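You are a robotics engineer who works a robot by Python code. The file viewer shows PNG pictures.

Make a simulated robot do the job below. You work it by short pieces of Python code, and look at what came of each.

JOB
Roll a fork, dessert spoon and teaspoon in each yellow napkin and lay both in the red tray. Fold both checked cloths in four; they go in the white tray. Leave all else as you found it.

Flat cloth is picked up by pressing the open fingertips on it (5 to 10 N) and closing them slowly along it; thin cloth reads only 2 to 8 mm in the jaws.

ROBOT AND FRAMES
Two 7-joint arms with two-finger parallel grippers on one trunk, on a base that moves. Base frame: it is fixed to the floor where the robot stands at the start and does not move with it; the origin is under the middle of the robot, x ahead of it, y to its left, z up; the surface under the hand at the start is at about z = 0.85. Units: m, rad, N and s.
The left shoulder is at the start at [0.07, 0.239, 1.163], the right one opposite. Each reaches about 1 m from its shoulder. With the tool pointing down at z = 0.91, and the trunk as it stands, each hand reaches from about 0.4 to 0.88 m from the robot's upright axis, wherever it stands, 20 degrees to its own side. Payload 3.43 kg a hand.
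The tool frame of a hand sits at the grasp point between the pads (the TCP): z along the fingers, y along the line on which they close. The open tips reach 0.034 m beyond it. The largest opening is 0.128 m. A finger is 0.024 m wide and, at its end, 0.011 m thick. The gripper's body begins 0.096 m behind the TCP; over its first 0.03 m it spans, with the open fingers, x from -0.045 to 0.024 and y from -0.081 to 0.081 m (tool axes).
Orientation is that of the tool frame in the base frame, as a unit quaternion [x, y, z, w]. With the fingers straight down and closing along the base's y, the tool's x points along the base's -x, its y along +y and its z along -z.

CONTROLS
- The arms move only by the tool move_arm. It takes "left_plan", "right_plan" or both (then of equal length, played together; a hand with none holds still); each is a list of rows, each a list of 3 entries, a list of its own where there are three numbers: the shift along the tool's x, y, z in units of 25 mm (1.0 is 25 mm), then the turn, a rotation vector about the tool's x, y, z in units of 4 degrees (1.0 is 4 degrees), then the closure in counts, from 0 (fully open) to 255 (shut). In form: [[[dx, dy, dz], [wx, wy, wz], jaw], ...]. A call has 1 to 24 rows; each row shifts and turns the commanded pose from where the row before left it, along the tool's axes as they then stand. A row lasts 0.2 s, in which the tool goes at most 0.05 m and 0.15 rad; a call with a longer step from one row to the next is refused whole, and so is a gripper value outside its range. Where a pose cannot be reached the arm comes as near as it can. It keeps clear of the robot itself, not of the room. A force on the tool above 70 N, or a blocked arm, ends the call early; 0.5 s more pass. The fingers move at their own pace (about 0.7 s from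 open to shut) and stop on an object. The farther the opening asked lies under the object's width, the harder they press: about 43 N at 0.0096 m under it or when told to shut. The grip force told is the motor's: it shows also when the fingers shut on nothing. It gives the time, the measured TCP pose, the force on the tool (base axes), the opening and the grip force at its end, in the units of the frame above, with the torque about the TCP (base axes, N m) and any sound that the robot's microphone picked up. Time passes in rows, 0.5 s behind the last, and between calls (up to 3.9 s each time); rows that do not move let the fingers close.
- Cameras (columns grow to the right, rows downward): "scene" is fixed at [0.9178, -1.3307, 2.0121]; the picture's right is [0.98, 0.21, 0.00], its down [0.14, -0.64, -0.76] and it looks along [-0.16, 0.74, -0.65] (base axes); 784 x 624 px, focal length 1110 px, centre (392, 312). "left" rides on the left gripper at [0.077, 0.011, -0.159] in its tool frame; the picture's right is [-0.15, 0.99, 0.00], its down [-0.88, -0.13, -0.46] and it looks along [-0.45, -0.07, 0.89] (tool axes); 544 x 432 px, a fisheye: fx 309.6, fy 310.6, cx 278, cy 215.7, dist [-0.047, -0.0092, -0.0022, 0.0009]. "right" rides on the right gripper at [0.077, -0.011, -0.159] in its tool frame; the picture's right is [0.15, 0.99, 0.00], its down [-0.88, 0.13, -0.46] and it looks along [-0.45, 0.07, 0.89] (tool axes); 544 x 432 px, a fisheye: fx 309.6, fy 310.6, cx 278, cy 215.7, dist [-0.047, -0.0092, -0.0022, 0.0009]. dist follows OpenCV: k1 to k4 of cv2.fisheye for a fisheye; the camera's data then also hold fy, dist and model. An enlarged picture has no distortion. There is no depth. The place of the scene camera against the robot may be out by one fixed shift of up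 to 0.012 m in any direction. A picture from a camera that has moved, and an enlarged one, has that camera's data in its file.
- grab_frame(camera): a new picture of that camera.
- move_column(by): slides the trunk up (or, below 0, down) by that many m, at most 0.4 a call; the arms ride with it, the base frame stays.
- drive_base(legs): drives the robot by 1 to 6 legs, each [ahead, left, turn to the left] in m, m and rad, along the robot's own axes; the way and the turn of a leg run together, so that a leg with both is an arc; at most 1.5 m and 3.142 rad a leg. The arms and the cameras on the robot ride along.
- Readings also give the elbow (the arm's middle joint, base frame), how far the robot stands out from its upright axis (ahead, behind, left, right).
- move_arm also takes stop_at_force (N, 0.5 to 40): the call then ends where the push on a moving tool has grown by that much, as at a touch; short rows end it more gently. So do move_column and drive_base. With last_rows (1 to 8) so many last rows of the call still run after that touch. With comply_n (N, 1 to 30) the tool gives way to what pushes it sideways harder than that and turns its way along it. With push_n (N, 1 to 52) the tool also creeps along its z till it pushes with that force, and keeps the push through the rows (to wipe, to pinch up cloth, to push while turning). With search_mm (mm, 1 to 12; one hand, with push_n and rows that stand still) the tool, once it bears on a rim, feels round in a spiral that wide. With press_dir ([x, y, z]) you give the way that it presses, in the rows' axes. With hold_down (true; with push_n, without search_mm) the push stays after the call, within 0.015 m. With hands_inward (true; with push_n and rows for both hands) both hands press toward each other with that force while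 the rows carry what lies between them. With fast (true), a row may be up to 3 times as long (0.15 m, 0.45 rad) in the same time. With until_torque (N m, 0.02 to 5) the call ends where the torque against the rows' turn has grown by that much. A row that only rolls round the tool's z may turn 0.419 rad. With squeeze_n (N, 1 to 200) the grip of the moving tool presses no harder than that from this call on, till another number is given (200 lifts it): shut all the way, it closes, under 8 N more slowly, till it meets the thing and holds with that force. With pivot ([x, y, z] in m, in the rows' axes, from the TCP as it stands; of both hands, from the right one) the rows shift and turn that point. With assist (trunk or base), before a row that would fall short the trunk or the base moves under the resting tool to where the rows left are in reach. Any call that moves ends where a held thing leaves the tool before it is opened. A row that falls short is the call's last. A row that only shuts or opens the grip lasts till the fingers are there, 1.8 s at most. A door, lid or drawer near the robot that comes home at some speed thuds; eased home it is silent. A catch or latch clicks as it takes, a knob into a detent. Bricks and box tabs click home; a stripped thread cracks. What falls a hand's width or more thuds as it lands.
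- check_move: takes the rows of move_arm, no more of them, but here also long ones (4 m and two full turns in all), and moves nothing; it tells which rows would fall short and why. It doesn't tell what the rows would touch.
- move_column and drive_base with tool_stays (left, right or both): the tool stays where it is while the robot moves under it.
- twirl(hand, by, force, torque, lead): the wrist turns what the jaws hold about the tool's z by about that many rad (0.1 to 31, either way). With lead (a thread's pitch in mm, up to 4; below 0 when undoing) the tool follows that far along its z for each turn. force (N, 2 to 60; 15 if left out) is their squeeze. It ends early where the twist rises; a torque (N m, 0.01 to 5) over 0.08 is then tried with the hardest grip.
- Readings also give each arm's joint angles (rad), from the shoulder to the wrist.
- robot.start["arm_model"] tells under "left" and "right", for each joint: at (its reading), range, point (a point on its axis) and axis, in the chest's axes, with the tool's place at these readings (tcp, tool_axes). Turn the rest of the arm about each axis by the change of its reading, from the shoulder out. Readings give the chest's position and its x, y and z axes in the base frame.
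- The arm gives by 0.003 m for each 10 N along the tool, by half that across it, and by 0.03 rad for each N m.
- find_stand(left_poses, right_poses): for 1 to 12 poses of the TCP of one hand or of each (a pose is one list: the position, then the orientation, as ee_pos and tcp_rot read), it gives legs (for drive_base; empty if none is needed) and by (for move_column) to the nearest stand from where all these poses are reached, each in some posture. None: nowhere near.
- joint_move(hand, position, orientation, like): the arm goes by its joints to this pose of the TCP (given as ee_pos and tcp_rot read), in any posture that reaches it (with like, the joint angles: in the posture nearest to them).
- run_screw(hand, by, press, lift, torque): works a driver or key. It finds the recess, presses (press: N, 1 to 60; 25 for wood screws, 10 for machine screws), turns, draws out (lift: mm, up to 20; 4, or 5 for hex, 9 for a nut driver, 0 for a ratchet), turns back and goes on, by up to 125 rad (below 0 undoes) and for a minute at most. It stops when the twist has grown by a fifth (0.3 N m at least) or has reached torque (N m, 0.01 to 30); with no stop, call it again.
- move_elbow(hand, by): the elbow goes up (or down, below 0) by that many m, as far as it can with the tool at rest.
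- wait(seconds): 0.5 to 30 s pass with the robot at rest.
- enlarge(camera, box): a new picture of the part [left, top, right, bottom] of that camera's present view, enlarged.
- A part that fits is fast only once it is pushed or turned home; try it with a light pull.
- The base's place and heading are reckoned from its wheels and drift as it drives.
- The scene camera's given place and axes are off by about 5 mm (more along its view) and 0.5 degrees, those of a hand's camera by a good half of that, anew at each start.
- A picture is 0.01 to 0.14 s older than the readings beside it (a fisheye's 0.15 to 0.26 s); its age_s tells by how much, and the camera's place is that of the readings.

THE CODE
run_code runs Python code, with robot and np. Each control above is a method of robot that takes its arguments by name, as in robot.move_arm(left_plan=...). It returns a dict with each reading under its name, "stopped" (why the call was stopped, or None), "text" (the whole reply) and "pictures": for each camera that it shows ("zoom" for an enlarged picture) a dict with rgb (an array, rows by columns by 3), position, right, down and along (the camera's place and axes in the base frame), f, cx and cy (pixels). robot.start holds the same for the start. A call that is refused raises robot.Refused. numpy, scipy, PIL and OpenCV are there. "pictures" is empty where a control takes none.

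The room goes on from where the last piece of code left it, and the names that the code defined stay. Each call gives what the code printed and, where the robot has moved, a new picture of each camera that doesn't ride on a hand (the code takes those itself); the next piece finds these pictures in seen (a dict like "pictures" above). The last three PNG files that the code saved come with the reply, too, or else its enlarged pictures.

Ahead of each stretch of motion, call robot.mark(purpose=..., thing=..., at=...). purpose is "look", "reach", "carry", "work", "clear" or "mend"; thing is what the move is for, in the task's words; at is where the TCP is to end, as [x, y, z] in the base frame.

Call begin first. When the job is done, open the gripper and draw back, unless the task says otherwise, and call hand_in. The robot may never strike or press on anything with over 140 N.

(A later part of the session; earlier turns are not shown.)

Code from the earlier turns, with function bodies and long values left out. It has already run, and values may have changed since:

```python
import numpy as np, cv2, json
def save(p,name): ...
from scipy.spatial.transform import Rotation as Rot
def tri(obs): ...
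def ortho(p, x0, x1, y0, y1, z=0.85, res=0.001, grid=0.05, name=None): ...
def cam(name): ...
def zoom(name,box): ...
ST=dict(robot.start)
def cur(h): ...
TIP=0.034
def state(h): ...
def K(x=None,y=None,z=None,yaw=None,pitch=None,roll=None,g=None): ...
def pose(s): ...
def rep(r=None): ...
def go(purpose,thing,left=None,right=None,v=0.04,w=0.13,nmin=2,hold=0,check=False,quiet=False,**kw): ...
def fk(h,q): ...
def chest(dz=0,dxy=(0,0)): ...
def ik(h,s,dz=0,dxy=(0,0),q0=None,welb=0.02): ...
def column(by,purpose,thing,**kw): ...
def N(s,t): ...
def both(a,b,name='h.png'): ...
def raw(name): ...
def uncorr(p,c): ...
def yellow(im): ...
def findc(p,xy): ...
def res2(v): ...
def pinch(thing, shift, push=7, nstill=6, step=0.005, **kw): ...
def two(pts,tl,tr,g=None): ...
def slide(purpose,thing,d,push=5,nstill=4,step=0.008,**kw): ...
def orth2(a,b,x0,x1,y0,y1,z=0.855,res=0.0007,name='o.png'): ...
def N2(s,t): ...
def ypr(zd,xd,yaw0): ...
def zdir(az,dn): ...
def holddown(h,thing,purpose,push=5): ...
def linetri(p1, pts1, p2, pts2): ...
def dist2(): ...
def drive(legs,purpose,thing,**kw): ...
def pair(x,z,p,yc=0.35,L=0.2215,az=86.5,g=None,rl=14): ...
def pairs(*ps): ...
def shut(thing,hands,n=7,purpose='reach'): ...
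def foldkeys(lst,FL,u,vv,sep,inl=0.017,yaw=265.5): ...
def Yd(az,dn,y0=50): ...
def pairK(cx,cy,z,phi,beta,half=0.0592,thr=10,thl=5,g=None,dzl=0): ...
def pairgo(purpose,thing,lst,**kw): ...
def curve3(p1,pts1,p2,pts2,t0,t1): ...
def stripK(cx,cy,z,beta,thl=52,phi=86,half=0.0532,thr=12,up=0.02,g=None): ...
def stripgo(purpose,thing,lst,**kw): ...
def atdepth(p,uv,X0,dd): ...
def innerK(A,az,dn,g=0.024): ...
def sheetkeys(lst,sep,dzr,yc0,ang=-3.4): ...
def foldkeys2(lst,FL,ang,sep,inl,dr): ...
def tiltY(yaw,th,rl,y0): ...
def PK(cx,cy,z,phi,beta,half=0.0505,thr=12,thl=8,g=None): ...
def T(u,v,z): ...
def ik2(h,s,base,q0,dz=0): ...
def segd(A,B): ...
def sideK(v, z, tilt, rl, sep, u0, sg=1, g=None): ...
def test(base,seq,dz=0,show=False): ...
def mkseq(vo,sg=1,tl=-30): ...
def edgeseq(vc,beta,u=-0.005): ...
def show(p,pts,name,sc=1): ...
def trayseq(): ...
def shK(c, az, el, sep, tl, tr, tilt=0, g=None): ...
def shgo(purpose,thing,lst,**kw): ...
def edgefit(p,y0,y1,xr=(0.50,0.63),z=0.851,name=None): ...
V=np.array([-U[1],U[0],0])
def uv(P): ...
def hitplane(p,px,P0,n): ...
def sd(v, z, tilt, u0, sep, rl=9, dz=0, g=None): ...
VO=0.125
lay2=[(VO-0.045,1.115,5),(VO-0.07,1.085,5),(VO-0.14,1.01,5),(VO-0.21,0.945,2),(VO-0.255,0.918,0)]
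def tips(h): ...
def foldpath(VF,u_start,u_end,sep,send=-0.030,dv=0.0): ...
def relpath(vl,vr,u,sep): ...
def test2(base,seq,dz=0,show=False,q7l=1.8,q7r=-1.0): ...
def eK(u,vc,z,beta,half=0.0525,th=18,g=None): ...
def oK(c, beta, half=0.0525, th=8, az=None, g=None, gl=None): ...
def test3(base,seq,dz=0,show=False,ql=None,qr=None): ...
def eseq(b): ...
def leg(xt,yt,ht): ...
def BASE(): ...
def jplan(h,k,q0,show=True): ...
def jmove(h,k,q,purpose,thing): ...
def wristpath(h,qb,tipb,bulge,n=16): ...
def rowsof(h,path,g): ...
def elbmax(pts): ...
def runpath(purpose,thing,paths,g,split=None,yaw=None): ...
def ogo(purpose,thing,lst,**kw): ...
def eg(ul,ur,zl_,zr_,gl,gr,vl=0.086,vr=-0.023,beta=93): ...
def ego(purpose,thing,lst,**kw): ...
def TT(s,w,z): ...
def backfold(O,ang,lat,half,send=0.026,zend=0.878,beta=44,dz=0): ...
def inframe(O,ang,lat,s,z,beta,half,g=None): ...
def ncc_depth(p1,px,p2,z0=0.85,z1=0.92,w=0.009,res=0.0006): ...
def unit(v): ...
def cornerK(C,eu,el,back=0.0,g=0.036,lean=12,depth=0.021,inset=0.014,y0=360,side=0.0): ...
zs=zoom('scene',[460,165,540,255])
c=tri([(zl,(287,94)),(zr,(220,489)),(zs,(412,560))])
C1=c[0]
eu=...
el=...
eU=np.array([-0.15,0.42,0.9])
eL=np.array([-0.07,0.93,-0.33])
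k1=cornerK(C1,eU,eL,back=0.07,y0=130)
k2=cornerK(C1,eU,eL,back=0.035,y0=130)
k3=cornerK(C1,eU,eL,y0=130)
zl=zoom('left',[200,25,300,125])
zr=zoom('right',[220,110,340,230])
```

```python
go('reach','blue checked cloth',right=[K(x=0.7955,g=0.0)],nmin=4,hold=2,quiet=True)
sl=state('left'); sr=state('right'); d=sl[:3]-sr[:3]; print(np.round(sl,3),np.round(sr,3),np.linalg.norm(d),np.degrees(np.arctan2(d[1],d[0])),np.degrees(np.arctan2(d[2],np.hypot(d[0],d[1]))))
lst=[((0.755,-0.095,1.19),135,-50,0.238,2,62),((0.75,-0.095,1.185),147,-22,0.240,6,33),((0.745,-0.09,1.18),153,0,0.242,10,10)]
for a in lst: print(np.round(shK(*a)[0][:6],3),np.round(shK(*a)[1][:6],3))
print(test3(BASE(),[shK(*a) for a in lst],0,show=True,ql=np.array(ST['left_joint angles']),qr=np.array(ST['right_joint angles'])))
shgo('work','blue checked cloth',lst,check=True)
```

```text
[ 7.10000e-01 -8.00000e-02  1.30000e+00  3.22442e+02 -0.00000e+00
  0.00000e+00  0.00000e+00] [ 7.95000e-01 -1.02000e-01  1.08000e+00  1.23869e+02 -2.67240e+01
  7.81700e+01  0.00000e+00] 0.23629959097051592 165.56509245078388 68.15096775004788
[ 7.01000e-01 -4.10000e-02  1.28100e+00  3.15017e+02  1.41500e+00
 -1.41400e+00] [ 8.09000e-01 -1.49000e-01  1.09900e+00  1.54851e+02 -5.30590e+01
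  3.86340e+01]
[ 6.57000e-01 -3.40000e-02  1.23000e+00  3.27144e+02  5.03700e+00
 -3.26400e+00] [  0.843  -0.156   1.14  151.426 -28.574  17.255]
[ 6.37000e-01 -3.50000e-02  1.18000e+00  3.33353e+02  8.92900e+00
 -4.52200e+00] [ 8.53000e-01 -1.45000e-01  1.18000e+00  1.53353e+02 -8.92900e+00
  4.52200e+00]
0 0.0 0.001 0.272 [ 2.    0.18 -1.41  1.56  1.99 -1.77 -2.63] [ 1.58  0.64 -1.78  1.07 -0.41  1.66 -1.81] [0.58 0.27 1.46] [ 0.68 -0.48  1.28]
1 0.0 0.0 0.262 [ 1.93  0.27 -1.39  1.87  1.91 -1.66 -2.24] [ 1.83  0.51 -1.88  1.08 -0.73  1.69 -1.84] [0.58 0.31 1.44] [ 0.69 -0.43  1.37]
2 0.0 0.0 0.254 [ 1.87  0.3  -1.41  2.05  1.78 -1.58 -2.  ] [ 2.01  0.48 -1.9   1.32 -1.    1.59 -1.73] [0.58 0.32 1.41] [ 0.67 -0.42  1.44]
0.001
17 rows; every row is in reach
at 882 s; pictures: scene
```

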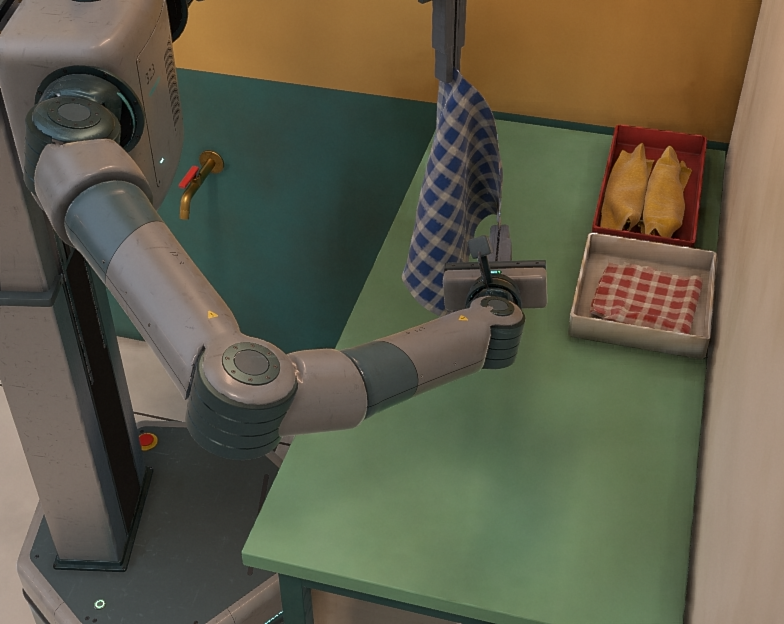

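```python
lst=[((0.745,-0.088,1.19),137,-50,0.238,2,62),((0.72,-0.073,1.185),147,-22,0.240,6,33),((0.70,-0.06,1.18),153,0,0.243,10,10)]
seq=[sd(*a,0.0,0.26) for a in lay2]+foldpath(0.10,0,0,0.26)
print(test3((0.237,-0.148,33.9),seq,0,show=True,ql=np.array([1.87,0.3,-1.41,2.05,1.78,-1.58,-2.]),qr=np.array([2.01,0.48,-1.9,1.32,-1.,1.59,-1.73])))
shgo('work','blue checked cloth',lst,hold=1)
pl=cam('left'); pr=cam('right'); both(pl,pr,'b.png'); zs=zoom('scene',[340,100,600,360]); save(zs,'a.png')
```

```text
0 0.0 0.0 0.271 [ 1.82  0.27 -1.48  2.31  1.69 -1.58 -1.75] [ 1.95  0.61 -1.88  1.66 -1.11  1.37 -1.55] [0.45 0.39 1.39] [ 0.84 -0.29  1.41]
1 0.0 0.0 0.271 [ 1.78  0.2  -1.53  2.33  1.62 -1.56 -1.66] [ 1.92  0.67 -1.91  1.74 -1.16  1.32 -1.54] [0.48 0.37 1.37] [ 0.85 -0.32  1.39]
2 0.0 0.0 0.271 [ 1.67 -0.01 -1.66  2.3   1.44 -1.54 -1.47] [ 1.85  0.83 -1.98  1.9  -1.29  1.23 -1.53] [0.54 0.3  1.32] [ 0.85 -0.38  1.35]
3 0.0 0.0 0.241 [ 1.55 -0.17 -1.77  2.23  1.29 -1.49 -1.36] [ 1.79  0.94 -2.07  1.98 -1.41  1.19 -1.55] [0.57 0.24 1.27] [ 0.84 -0.43  1.32]
4 0.0 0.0 0.219 [ 1.49 -0.26 -1.82  2.16  1.23 -1.46 -1.32] [ 1.77  1.02 -2.11  2.02 -1.47  1.19 -1.57] [0.58 0.2  1.24] [ 0.83 -0.46  1.31]
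5 0.0 0.0 0.243 [ 1.56 -0.14 -1.7   2.25  1.31 -1.45 -1.37] [ 1.84  0.93 -2.07  1.98 -1.36  1.29 -1.53] [0.56 0.25 1.27] [ 0.84 -0.42  1.34]
6 0.0 0.0 0.271 [ 1.5   0.19 -1.61  2.34  1.34 -1.33 -1.59] [ 1.83  0.65 -2.05  1.76 -1.23  1.45 -1.49] [0.49 0.37 1.25] [ 0.85 -0.31  1.36]
7 0.0 0.0 0.271 [ 1.33  0.5  -1.58  2.3   1.37 -1.14 -1.96] [ 1.72  0.36 -2.08  1.41 -1.17  1.6  -1.53] [0.38 0.45 1.19] [ 0.84 -0.18  1.33]
8 0.0 0.0 0.271 [ 1.19  0.62 -1.59  2.19  1.4  -1.01 -2.22] [ 1.59  0.19 -2.12  1.14 -1.17  1.66 -1.61] [0.32 0.47 1.14] [ 0.82 -0.11  1.27]
9 0.0 0.0 0.271 [ 1.13  0.65 -1.59  2.12  1.45 -0.96 -2.36] [ 1.53  0.11 -2.15  0.98 -1.17  1.69 -1.66] [0.3  0.47 1.13] [ 0.8  -0.08  1.24]
0.0
left joints allow a turn about the tool's z of: [1.047, -5.934] | right joints allow a turn about the tool's z of: [4.887, -1.571]
l tip [ 0.5919 -0.0038  1.1798] ypr [333.    8.8  -4.7] gap 0.0018 gF 39.0 F [-0.5, -0.9, 0.5] elb [0.55, 0.356, 1.438] q [ 1.96  0.39 -1.45  2.22  1.85 -1.49 -1.94]
r tip [ 0.8089 -0.1143  1.1796] ypr [153.3  -9.1   4.6] gap 0.0017 gF 43.0 F [-0.3, 0.7, 1.1] elb [0.662, -0.421, 1.454] q [ 2.06  0.48 -1.91  1.48 -0.96  1.52 -1.59]
at 888 s; pictures: scene, b.png, a.png
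```

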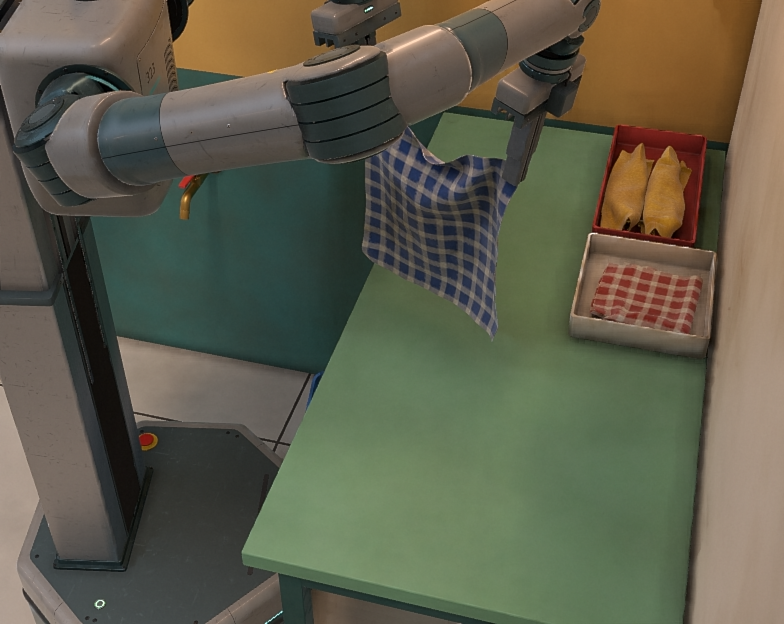

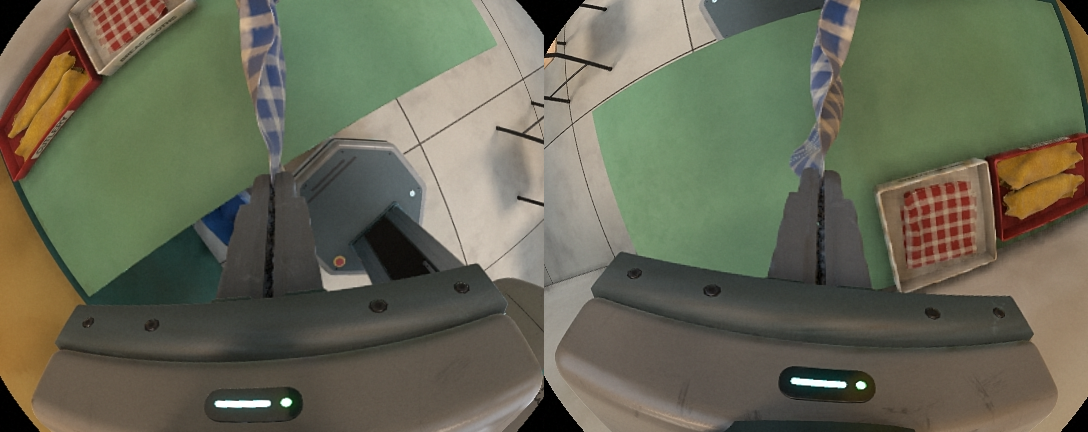

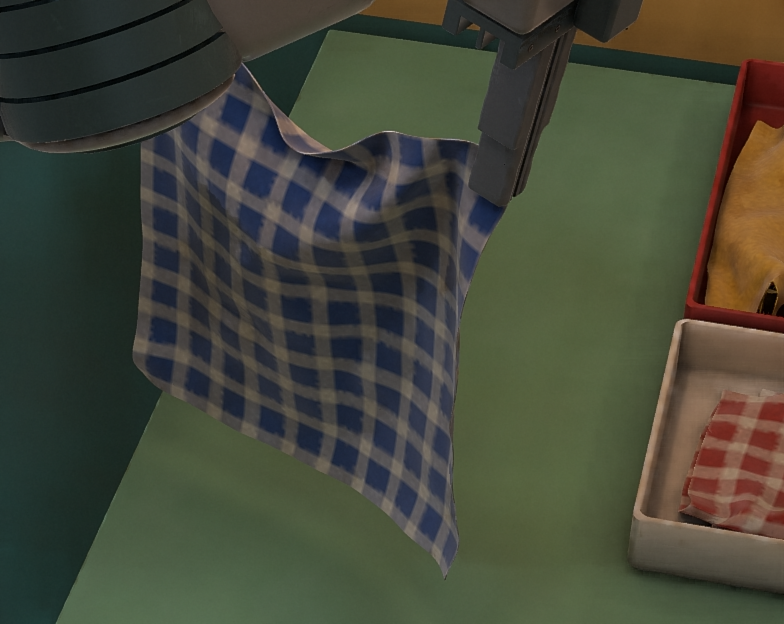

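```python
drive([leg(0.237,-0.148,np.radians(33.5))],'carry','blue checked cloth')
pl=cam('left'); pr=cam('right'); print('edge',edgefit(pl,-0.3,0.4),edgefit(pr,-0.3,0.4))
k=sd(VO-0.028,1.155,3,0.004,0.256)
go('work','blue checked cloth',left=[k[0]],right=[k[1]],v=0.015,nmin=4,hold=3)
pl=cam('left'); pr=cam('right'); both(pl,pr,'b.png'); zs=zoom('scene',[330,50,590,290]); save(zs,'a.png')
```

```text
l tip [0.583  0.1041 1.1797] ypr [357.3  10.   -0.6] gap 0.0018 gF 39.0 F [-0.3, -0.6, 0.4] elb [0.395, 0.413, 1.438] q [ 1.96  0.39 -1.46  2.22  1.85 -1.49 -1.94]
r tip [0.8264 0.0935 1.1795] ypr [177.5 -10.2   0.5] gap 0.0017 gF 42.5 F [-0.9, -0.1, 0.8] elb [0.82, -0.247, 1.454] q [ 2.06  0.48 -1.91  1.48 -0.96  1.52 -1.59]
[0.2397, -0.1475, 0.603]
edge {'x_at_y0': 0.5663, 'ang': -2.86, 'n': 200, 'yr': array([-0.3 ,  0.39])} {'x_at_y0': 0.566, 'ang': -2.5, 'n': 199, 'yr': array([-0.3,  0.4])}
left joints allow a turn about the tool's z of: [1.047, -5.934] | right joints allow a turn about the tool's z of: [4.887, -1.571]
l tip [0.5745 0.0964 1.1555] ypr [356.6   9.1   2.4] gap 0.0018 gF 38.8 F [-0.5, -0.4, 1.1] elb [0.413, 0.401, 1.435] q [ 1.95  0.35 -1.49  2.26  1.81 -1.5  -1.87]
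r tip [0.83   0.0822 1.1551] ypr [177.4  -8.9   3.4] gap 0.0017 gF 43.1 F [0.1, -0.3, 1.2] elb [0.828, -0.272, 1.441] q [ 2.04  0.55 -1.92  1.58 -1.02  1.43 -1.56]
at 893 s; pictures: scene, b.png, a.png
```

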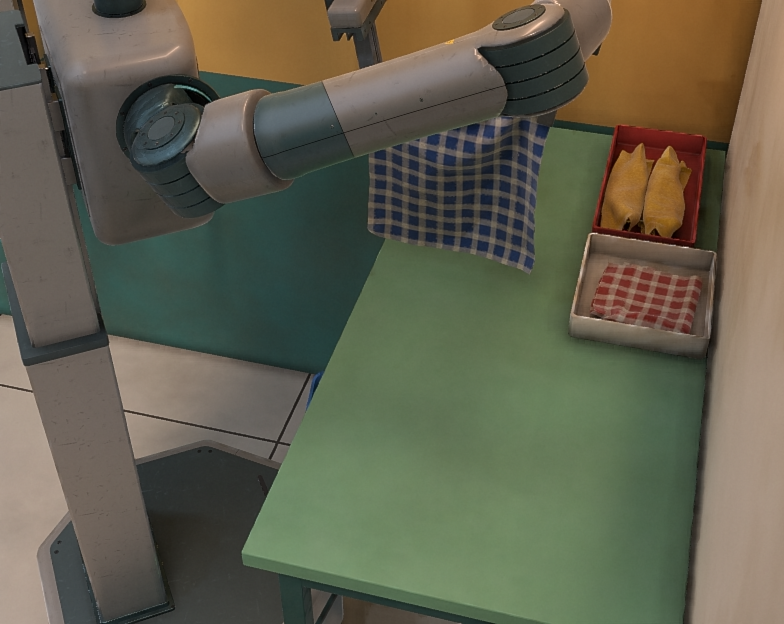

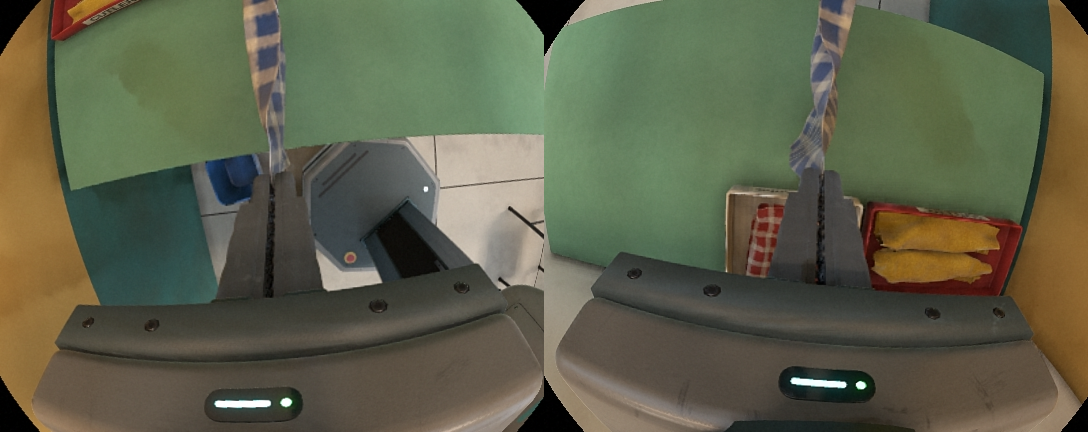

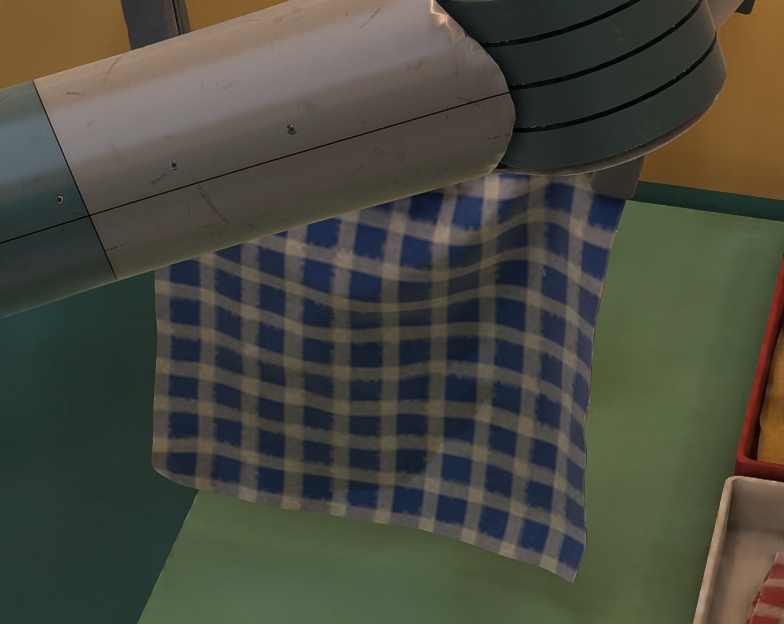

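```python
zr=zoom('right',[225,110,305,190]); zl=zoom('left',[245,120,325,200]); both(zl,zr,'b.png')
tl=state('left')[:3]
for px in [(153,467),(200,490),(340,510),(480,548),(574,582),(626,200),(157,270)]: print(px,np.round(uv(hitplane(zs,px,tl,V)),4))
c=tri([(zs,(574,582)),(pr,(248,166))]); print(np.round(uv(c[0]),4),c[1])
```

```text
(153, 467) [-0.012   0.0967  0.9017]
(200, 490) [0.0191 0.0967 0.8892]
(340, 510) [0.1109 0.0967 0.8909]
(480, 548) [0.2017 0.0967 0.8784]
(574, 582) [0.2627 0.0967 0.8633]
(626, 200) [0.2707 0.0967 1.1428]
(157, 270) [-0.0065  0.0967  1.0511]
[0.2791 0.0743 0.8864] [np.float64(0.014270460571674451), np.float64(0.014270460571674654)]
at 893 s; pictures: b.png
```

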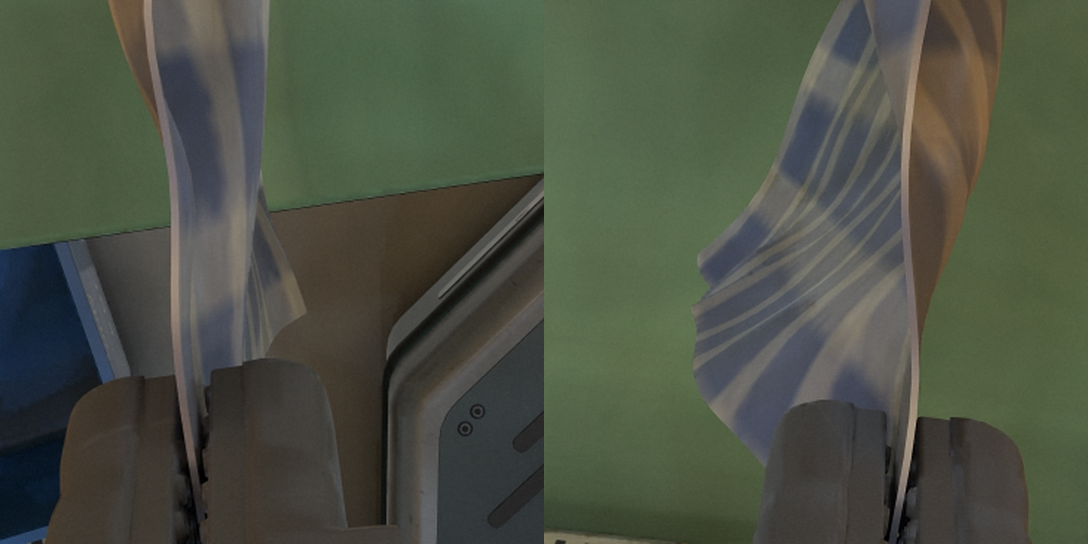

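```python
SEP=0.264; U0=-0.004
k=sd(0.145,1.142,3,U0,SEP)
go('work','blue checked cloth',left=[k[0]],right=[k[1]],v=0.015,hold=1)
lay3=[(0.105,1.117,5),(0.06,1.088,5),(-0.015,1.014,5),(-0.085,0.947,2),(-0.128,0.918,0)]
ks=[sd(*a,U0,SEP) for a in lay3]
go('work','blue checked cloth',left=[k[0] for k in ks],right=[k[1] for k in ks],v=0.025,hold=2)
pl=cam('left'); pr=cam('right'); orth2(pl,pr,0.50,0.88,-0.2,0.18,z=0.853,res=0.0007,name='o.png'); both(pl,pr,'b.png')
zs=zoom('scene',[300,270,400,350]); save(zs,'a.png')
```

```text
left joints allow a turn about the tool's z of: [1.047, -5.76] | right joints allow a turn about the tool's z of: [4.887, -1.396]
l tip [0.5702 0.1445 1.1422] ypr [356.3   9.    2.7] gap 0.0018 gF 39.2 F [-0.4, -0.6, 0.6] elb [0.379, 0.434, 1.413] q [ 1.91  0.46 -1.52  2.28  1.77 -1.52 -1.97]
r tip [0.8338 0.1315 1.1425] ypr [177.4  -8.9   3.4] gap 0.0017 gF 43.2 F [-0.6, 1.1, 0.8] elb [0.825, -0.223, 1.43] q [ 1.98  0.44 -1.9   1.45 -1.03  1.43 -1.58]
left joints allow a turn about the tool's z of: [1.745, -4.538] | right joints allow a turn about the tool's z of: [4.538, -1.396]
l tip [ 0.5569 -0.129   0.9181] ypr [357.1   9.4  -0.6] gap 0.0018 gF 38.9 F [-0.2, -0.3, 0.7] elb [0.577, 0.194, 1.267] q [ 1.56 -0.28 -1.86  2.18  1.24 -1.39 -1.28]
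r tip [ 0.8216 -0.141   0.9176] ypr [177.2  -8.9   0.6] gap 0.0017 gF 42.6 F [-0.4, -0.1, 1.5] elb [0.833, -0.452, 1.324] q [ 1.83  1.01 -2.18  2.03 -1.46  1.15 -1.56]
at 900 s; pictures: scene, o.png, b.png, a.png
```

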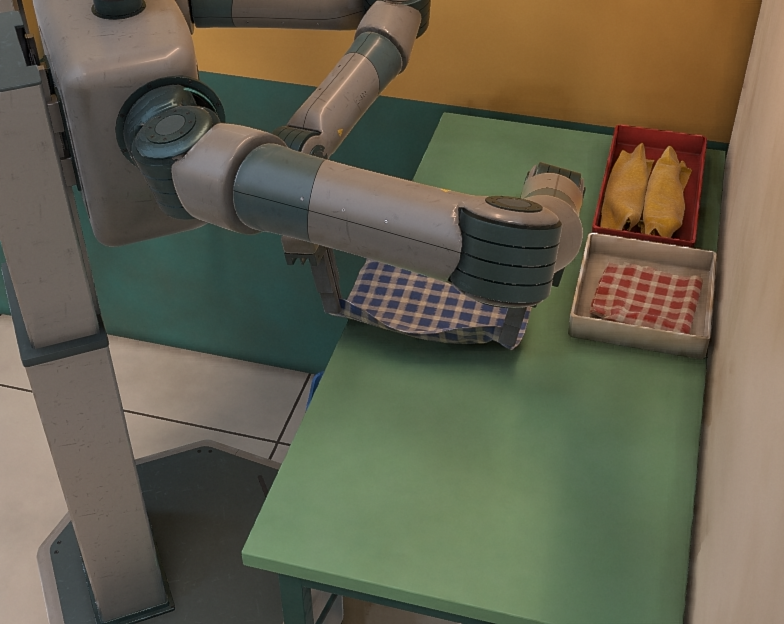

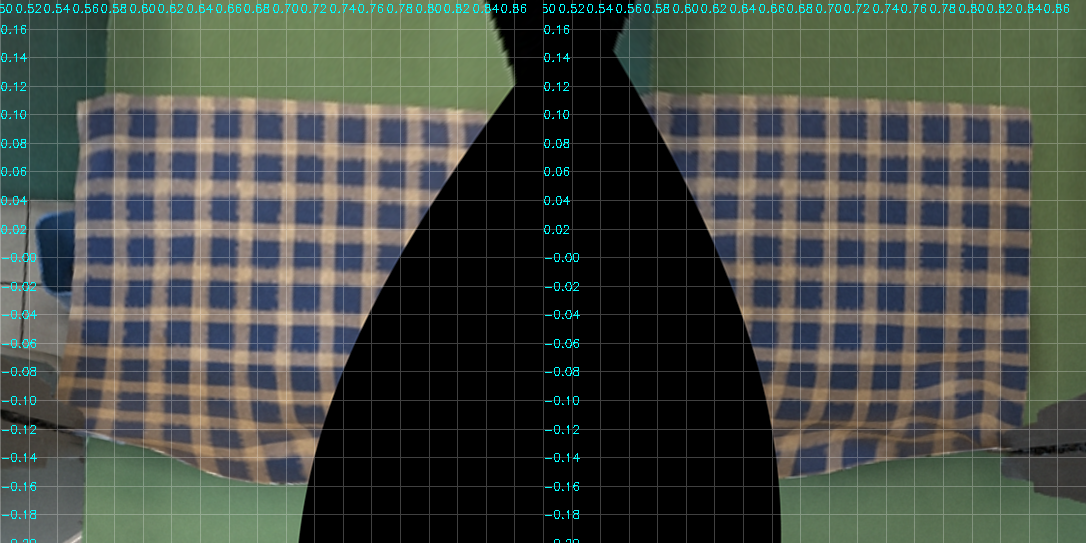

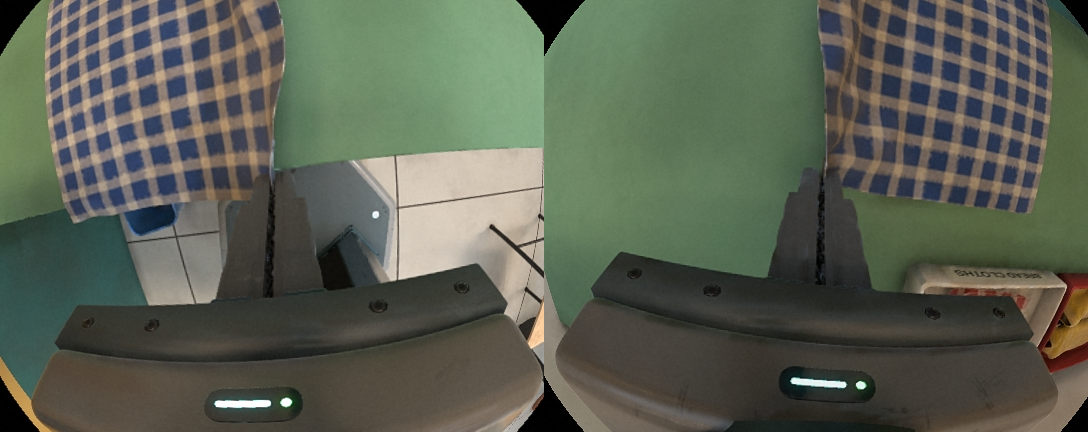

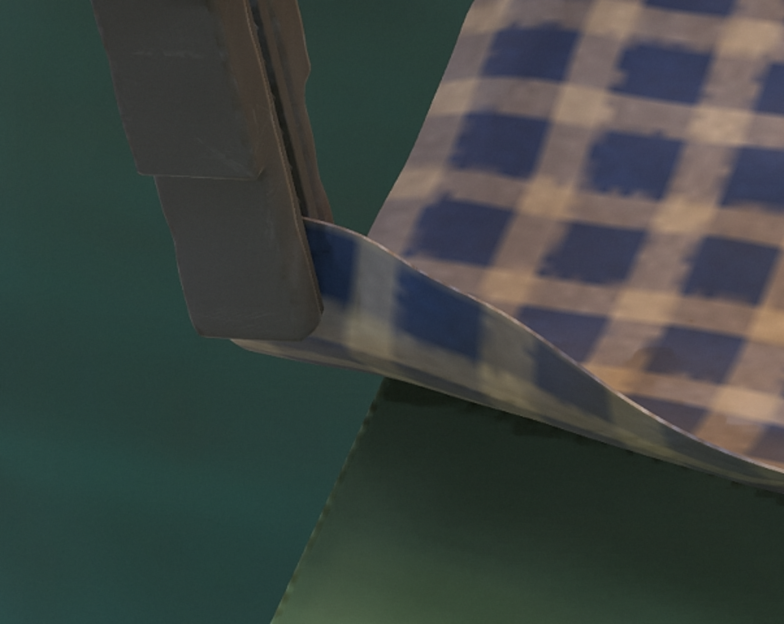

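```python
def foldpath2(VF,u_start,u_end,sep0,sep,send=-0.030,dv=0.0):
    out=[]
    for s,z,t,f in [(-0.165+send,0.945,-4,0.2),(-0.105+send,0.962,-15,0.55),(-0.048+send,0.937,-26,0.85),(-0.014+send,0.895,-33,1),(send,0.872,-36,1)]:
        l,r=sd(VF+s,z,t,u_start+(u_end-u_start)*f,sep0+(sep-sep0)*min(1,2*f)); 
        l[1]-=dv/2*f; r[1]+=dv/2*f; out.append((l,r))
    return out
SEP=0.269
ks=foldpath2(0.116,U0,-0.0125,0.264,SEP,send=-0.032,dv=0.004)
go('work','blue checked cloth',left=[k[0] for k in ks],right=[k[1] for k in ks],v=0.022,hold=2)
pl=cam('left'); pr=cam('right'); orth2(pl,pr,0.50,0.88,-0.1,0.18,z=0.855,res=0.0007,name='o.png'); both(pl,pr,'b.png')
zs=zoom('scene',[330,190,560,360]); save(zs,'a.png')
```

```text
left joints allow a turn about the tool's z of: [0.524, -5.411] | right joints allow a turn about the tool's z of: [4.712, -1.222]
l tip [0.5567 0.083  0.8723] ypr [363.3   8.9 -36. ] gap 0.0018 gF 38.2 F [1.1, -1.2, -0.9] elb [0.305, 0.483, 1.184] q [ 1.32  0.67 -1.84  2.14  1.52 -0.76 -2.38]
r tip [0.8257 0.0722 0.8715] ypr [169.9 -13.3 -34.8] gap 0.0017 gF 42.8 F [-1.5, 1.0, 0.0] elb [0.787, -0.068, 1.24] q [ 1.52  0.08 -2.15  0.93 -1.15  1.72 -1.66]
at 904 s; pictures: scene, o.png, b.png, a.png
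```

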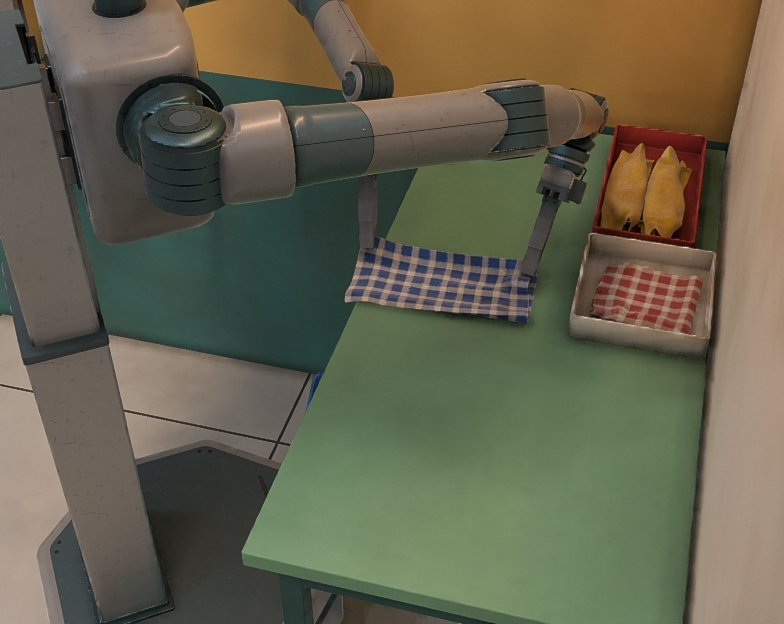

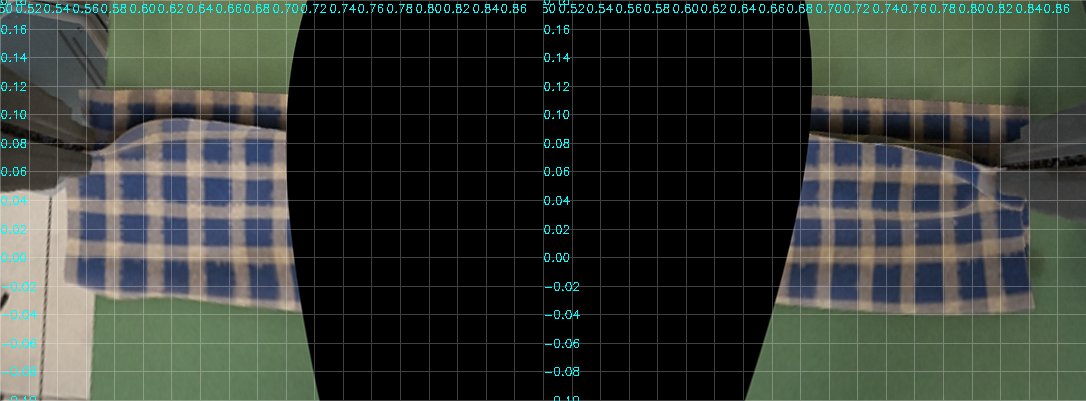

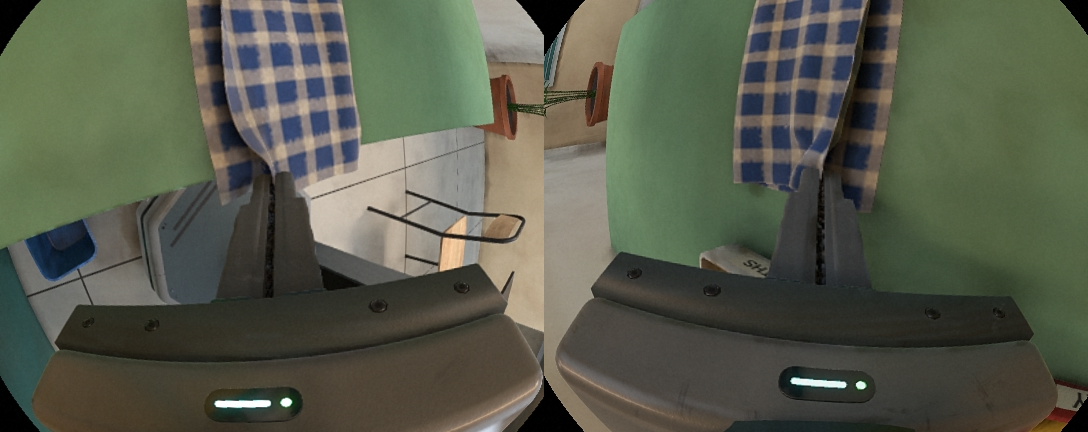

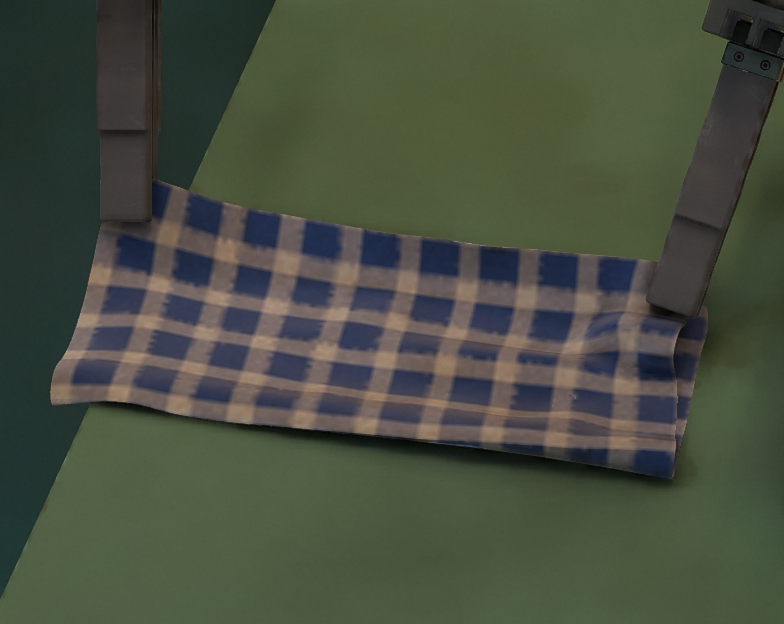

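```python
L=[];R=[]
for dv,z,t,g in [(0,0.872,-36,0.014),(0.012,0.875,-37,0.014),(0.035,0.893,-35,0.016),(0.05,0.96,-18,0.02)]:
    L.append(sd(0.0825+dv,z,t,-0.0125,SEP,g=g)[0]); R.append(sd(0.086+dv,z,t,-0.0125,SEP,g=g)[1])
go('clear','blue checked cloth',left=L[:1],right=R[:1],nmin=3,quiet=True)
go('clear','blue checked cloth',left=L[1:],right=R[1:],v=0.02,hold=1)
pl=cam('left'); pr=cam('right'); orth2(pl,pr,0.50,0.88,-0.1,0.18,z=0.855,res=0.0007,name='o.png')
zs=zoom('scene',[330,200,550,350]); save(zs,'a.png')
```

```text
left joints allow a turn about the tool's z of: [0.873, -5.061] | right joints allow a turn about the tool's z of: [4.712, -1.396]
l tip [0.5606 0.1332 0.9594] ypr [359.9   8.1 -18.3] gap 0.0204 gF 0.0 F [0.3, -1.0, -0.3] elb [0.3301, 0.484, 1.287] q [ 1.62  0.64 -1.83  2.29  1.48 -1.02 -2.13]
r tip [0.8293 0.1231 0.96  ] ypr [174.3 -10.5 -17.2] gap 0.0206 gF 0.1 F [-1.2, 0.0, 0.2] elb [0.815, -0.117, 1.325] q [ 1.72  0.21 -2.05  1.19 -1.11  1.53 -1.61]
at 908 s; pictures: scene, o.png, a.png
```

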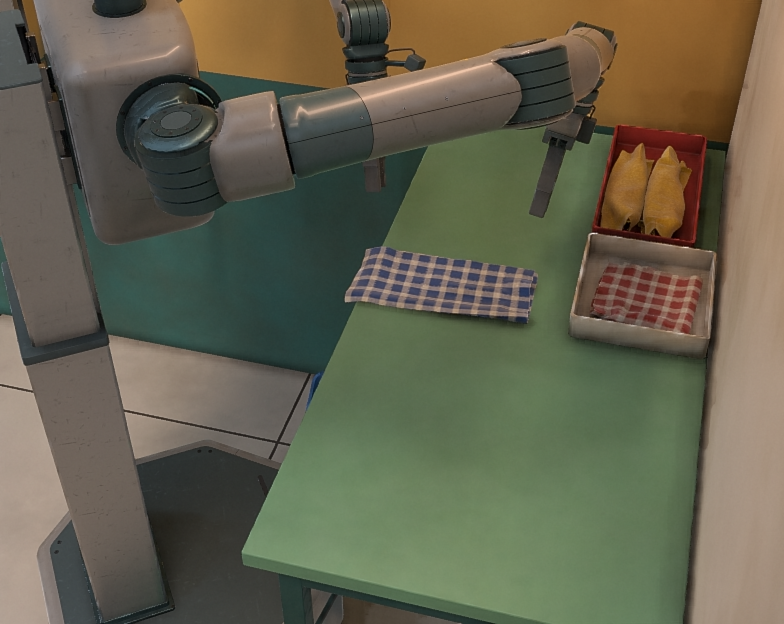

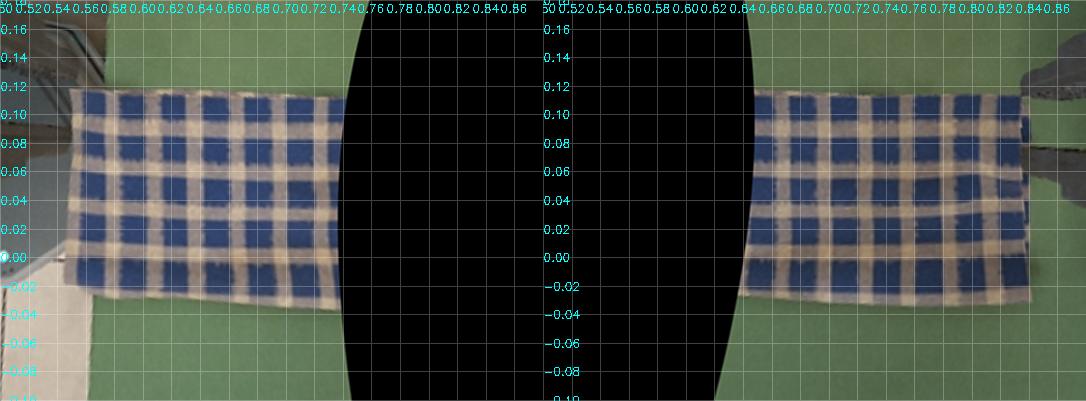

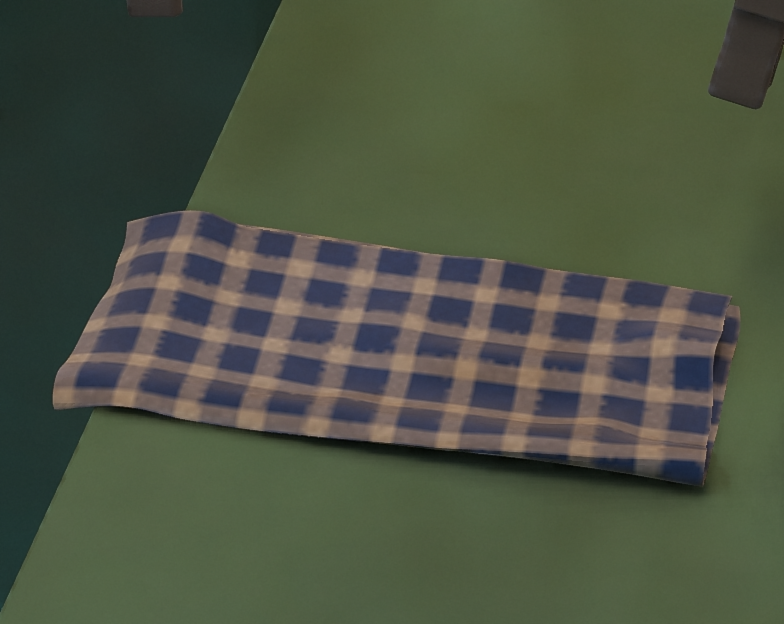

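```python
drive([leg(0,0,0)],'reach','blue checked cloth')
kl,kr=oK(T(-0.06,0.047,0.885),85,half=0.056)
ql=jplan('left',kl,[0.55,0.62,-1.6,2.2,-0.9,-1.4,0],show=False); qr=jplan('right',kr,[0.6,0.4,-1.7,2.2,-0.85,-1.7,0],show=False)
PL=wristpath('left',ql,kl[:3],[0.03,0.0,0.02],24); PR=wristpath('right',qr,kr[:3],[-0.02,-0.13,0.04],24)
for a,b in list(zip(PL,PR))[1::3]: print(np.round(a[0],3),np.round(a[1][:,2],2),np.round(a[3][3],2),round(elbmax(a[3]),3),np.round(a[2],2),'|',np.round(b[0],3),np.round(b[1][:,2],2),np.round(b[3][3],2),round(np.linalg.norm(a[0]-b[0]),3))
rl=rowsof('left',PL,0.05); rr=rowsof('right',PR,0.05)
print(max(np.linalg.norm(r[1]) for r in rl+rr)*4, max(np.linalg.norm(r[0]) for r in rl+rr)*0.025)
print(robot.check_move(left_plan=rl,right_plan=rr)['text'])
```

```text
l tip [0.4268 0.0489 0.96  ] ypr [322.5  -4.1 -19.7] gap 0.0204 gF 0.0 F [-0.3, -1.0, -0.1] elb [0.443, 0.469, 1.287] q [ 1.62  0.64 -1.83  2.29  1.47 -1.02 -2.12]
r tip [ 0.6402 -0.115   0.9607] ypr [139.1 -18.2  -8.2] gap 0.0206 gF 0.0 F [0.1, 0.1, 0.3] elb [0.49, -0.303, 1.326] q [ 1.72  0.21 -2.05  1.2  -1.11  1.53 -1.6 ]
[0.0001, 0.0057, -0.013]
[0.435 0.051 0.959] [ 0.01 -0.35 -0.94] [0.44 0.48 1.28] 0.485 [ 1.59  0.66 -1.81  2.33  1.36 -1.04 -2.02] | [ 0.631 -0.128  0.963] [-0.25 -0.04 -0.97] [ 0.48 -0.35  1.34] 0.266
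[0.453 0.057 0.958] [ 0.18 -0.39 -0.9 ] [0.43 0.5  1.25] 0.501 [ 1.52  0.71 -1.78  2.41  1.09 -1.08 -1.79] | [ 0.611 -0.158  0.967] [-0.12  0.26 -0.96] [ 0.43 -0.46  1.35] 0.267
[0.481 0.062 0.949] [ 0.37 -0.43 -0.83] [0.41 0.51 1.21] 0.516 [ 1.38  0.76 -1.74  2.46  0.74 -1.13 -1.48] | [ 0.586 -0.186  0.97 ] [ 0.15  0.66 -0.73] [ 0.32 -0.58  1.29] 0.27
[0.512 0.067 0.932] [ 0.56 -0.43 -0.71] [0.38 0.52 1.15] 0.522 [ 1.19  0.78 -1.71  2.46  0.35 -1.2  -1.13] | [ 0.561 -0.194  0.966] [ 0.46  0.76 -0.45] [ 0.23 -0.63  1.23] 0.268
[0.521 0.078 0.921] [ 0.72 -0.41 -0.56] [0.35 0.53 1.1 ] 0.527 [ 0.98  0.8  -1.69  2.46 -0.06 -1.26 -0.77] | [ 0.54  -0.171  0.952] [ 0.68  0.69 -0.26] [ 0.22 -0.62  1.18] 0.251
[0.512 0.092 0.917] [ 0.84 -0.36 -0.4 ] [0.31 0.53 1.05] 0.528 [ 0.78  0.8  -1.68  2.45 -0.44 -1.32 -0.43] | [ 0.525 -0.121  0.93 ] [ 0.83  0.54 -0.13] [ 0.25 -0.57  1.1 ] 0.214
[0.512 0.1   0.9  ] [ 0.93 -0.28 -0.25] [0.27 0.51 1.  ] 0.512 [ 0.62  0.75 -1.67  2.34 -0.77 -1.37 -0.15] | [ 0.514 -0.062  0.907] [ 0.94  0.33 -0.08] [ 0.28 -0.48  1.  ] 0.162
[0.512 0.105 0.888] [ 0.97 -0.21 -0.12] [0.25 0.49 0.97] 0.496 [ 0.52  0.7  -1.66  2.22 -1.   -1.4   0.05] | [ 0.507 -0.016  0.889] [ 0.99  0.13 -0.09] [ 0.29 -0.39  0.94] 0.121
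14.689056102391119 0.024200184396353443
every row is in reach
at 910 s; pictures: scene
```

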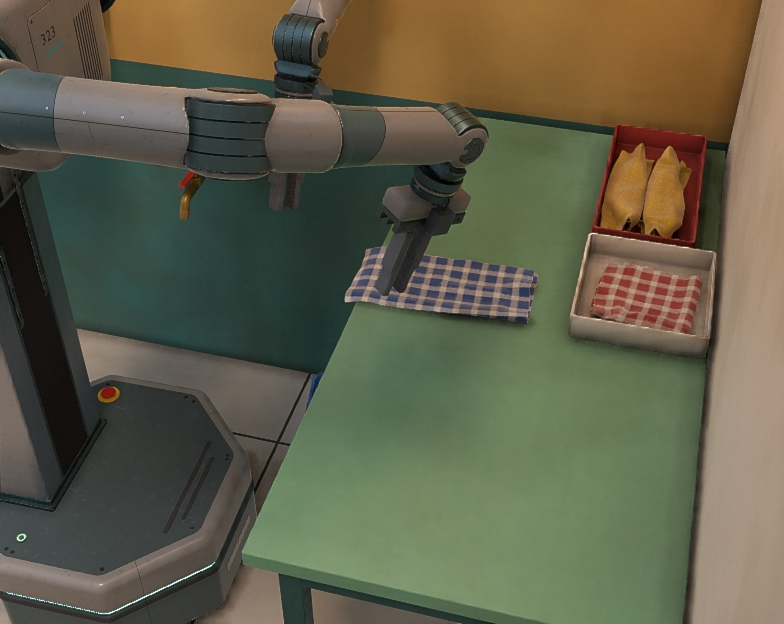

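```python
def resample(paths,maxdeg=7.6,maxd=0.04):
    hs=list(paths); n=len(paths[hs[0]]); cost=np.zeros(n)
    for h in hs:
        p,R=cur(h); prev=(p+TIP*R[:,2],R)
        for i,a in enumerate(paths[h]):
            cost[i]=max(cost[i],np.degrees(np.linalg.norm(Rot.from_matrix(prev[1].T@a[1]).as_rotvec()))/maxdeg,np.linalg.norm(a[0]-prev[0])/maxd); prev=a
    s=np.cumsum(cost); N=int(np.ceil(s[-1]))+1; wt=np.ones(N); wt[0]=wt[-1]=0.5
    idx=[int(np.argmin(np.abs(s-t))) for t in np.cumsum(wt)/wt.sum()*s[-1]]
    return {h:[paths[h][i] for i in idx] for h in hs}
PP=resample({'left':wristpath('left',ql,kl[:3],[0.03,-0.03,0.02],240),'right':wristpath('right',qr,kr[:3],[-0.02,-0.14,0.04],240)},maxdeg=7.2)
print(len(PP['left']),[round(a[2][5],1) for a in PP['right']], max(elbmax(a[3]) for a in PP['left']))
runpath('reach','blue checked cloth',PP,0.05,[24],{'left':kl[3],'right':kr[3]})
```

```text
33 [np.float64(1.5), np.float64(1.3), np.float64(1.2), np.float64(1.1), np.float64(1.0), np.float64(0.9), np.float64(0.9), np.float64(0.8), np.float64(0.7), np.float64(0.6), np.float64(0.6), np.float64(0.5), np.float64(0.4), np.float64(0.3), np.float64(0.2), np.float64(0.1), np.float64(-0.0), np.float64(-0.1), np.float64(-0.2), np.float64(-0.3), np.float64(-0.5), np.float64(-0.6), np.float64(-0.7), np.float64(-0.8), np.float64(-0.9), np.float64(-1.0), np.float64(-1.1), np.float64(-1.2), np.float64(-1.3), np.float64(-1.4), np.float64(-1.5), np.float64(-1.6), np.float64(-1.7)] 0.5155185388948761
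left joints allow a turn about the tool's z of: [3.491, -4.887] | right joints allow a turn about the tool's z of: [3.491, -3.316]
l tip [0.5126 0.1057 0.8849] ypr [449.6  84.8 -11.2] gap 0.0504 gF 0.1 F [0.3, -0.6, 0.9] elb [0.196, 0.49, 0.947] q [ 0.32  0.69 -1.43  2.19 -1.08 -1.26  0.  ]
r tip [ 0.506 -0.006  0.885] ypr [270.   84.5   4.6] gap 0.0505 gF 0.0 F [2.1, -3.1, 0.0] elb [0.2, -0.364, 0.891] q [ 0.32  0.38 -1.46  2.07 -1.09 -1.43 -0.16]
at 920 s; pictures: scene
```

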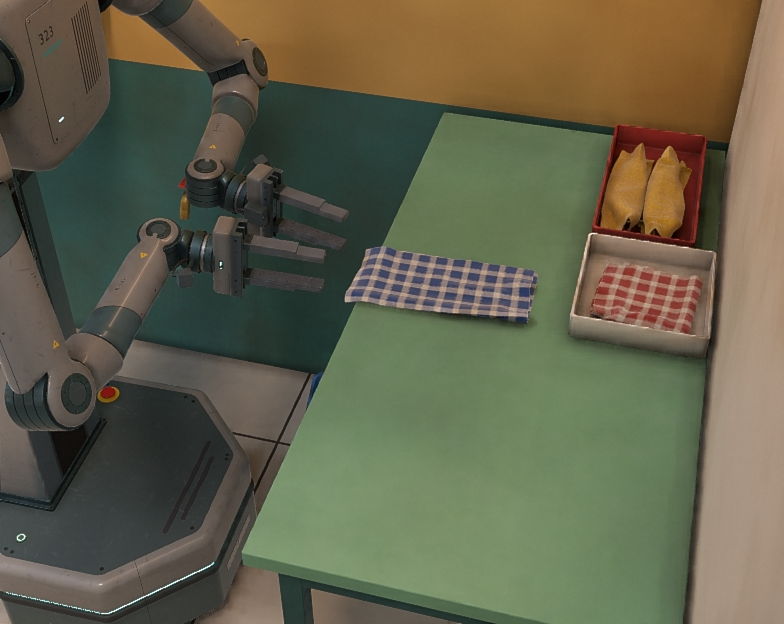

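```python
ogo('reach','blue checked cloth',[dict(c=T(-0.048,0.047,0.849),beta=93,half=0.056,g=0.05)],v=0.02,hold=1)
zl=zoom('left',[200,110,360,290]); zr=zoom('right',[200,110,360,290]); both(zl,zr,'a.png')
```

```text
left joints allow a turn about the tool's z of: [3.316, -2.793] | right joints allow a turn about the tool's z of: [2.967, -3.316]
l tip [0.5228 0.105  0.849 ] ypr [450.2  92.8 -11.2] gap 0.0504 gF 0.0 F [0.2, -0.7, 0.6] elb [0.192, 0.474, 0.935] q [ 0.3   0.64 -1.46  1.96 -1.32 -1.23  0.23]
r tip [ 0.5173 -0.0069  0.8483] ypr [270.  93.   5.] gap 0.0505 gF 0.1 F [1.6, -3.0, 0.0] elb [0.195, -0.361, 0.889] q [ 0.31  0.37 -1.49  1.84 -1.3  -1.36  0.08]
at 921 s; pictures: scene, a.png
```

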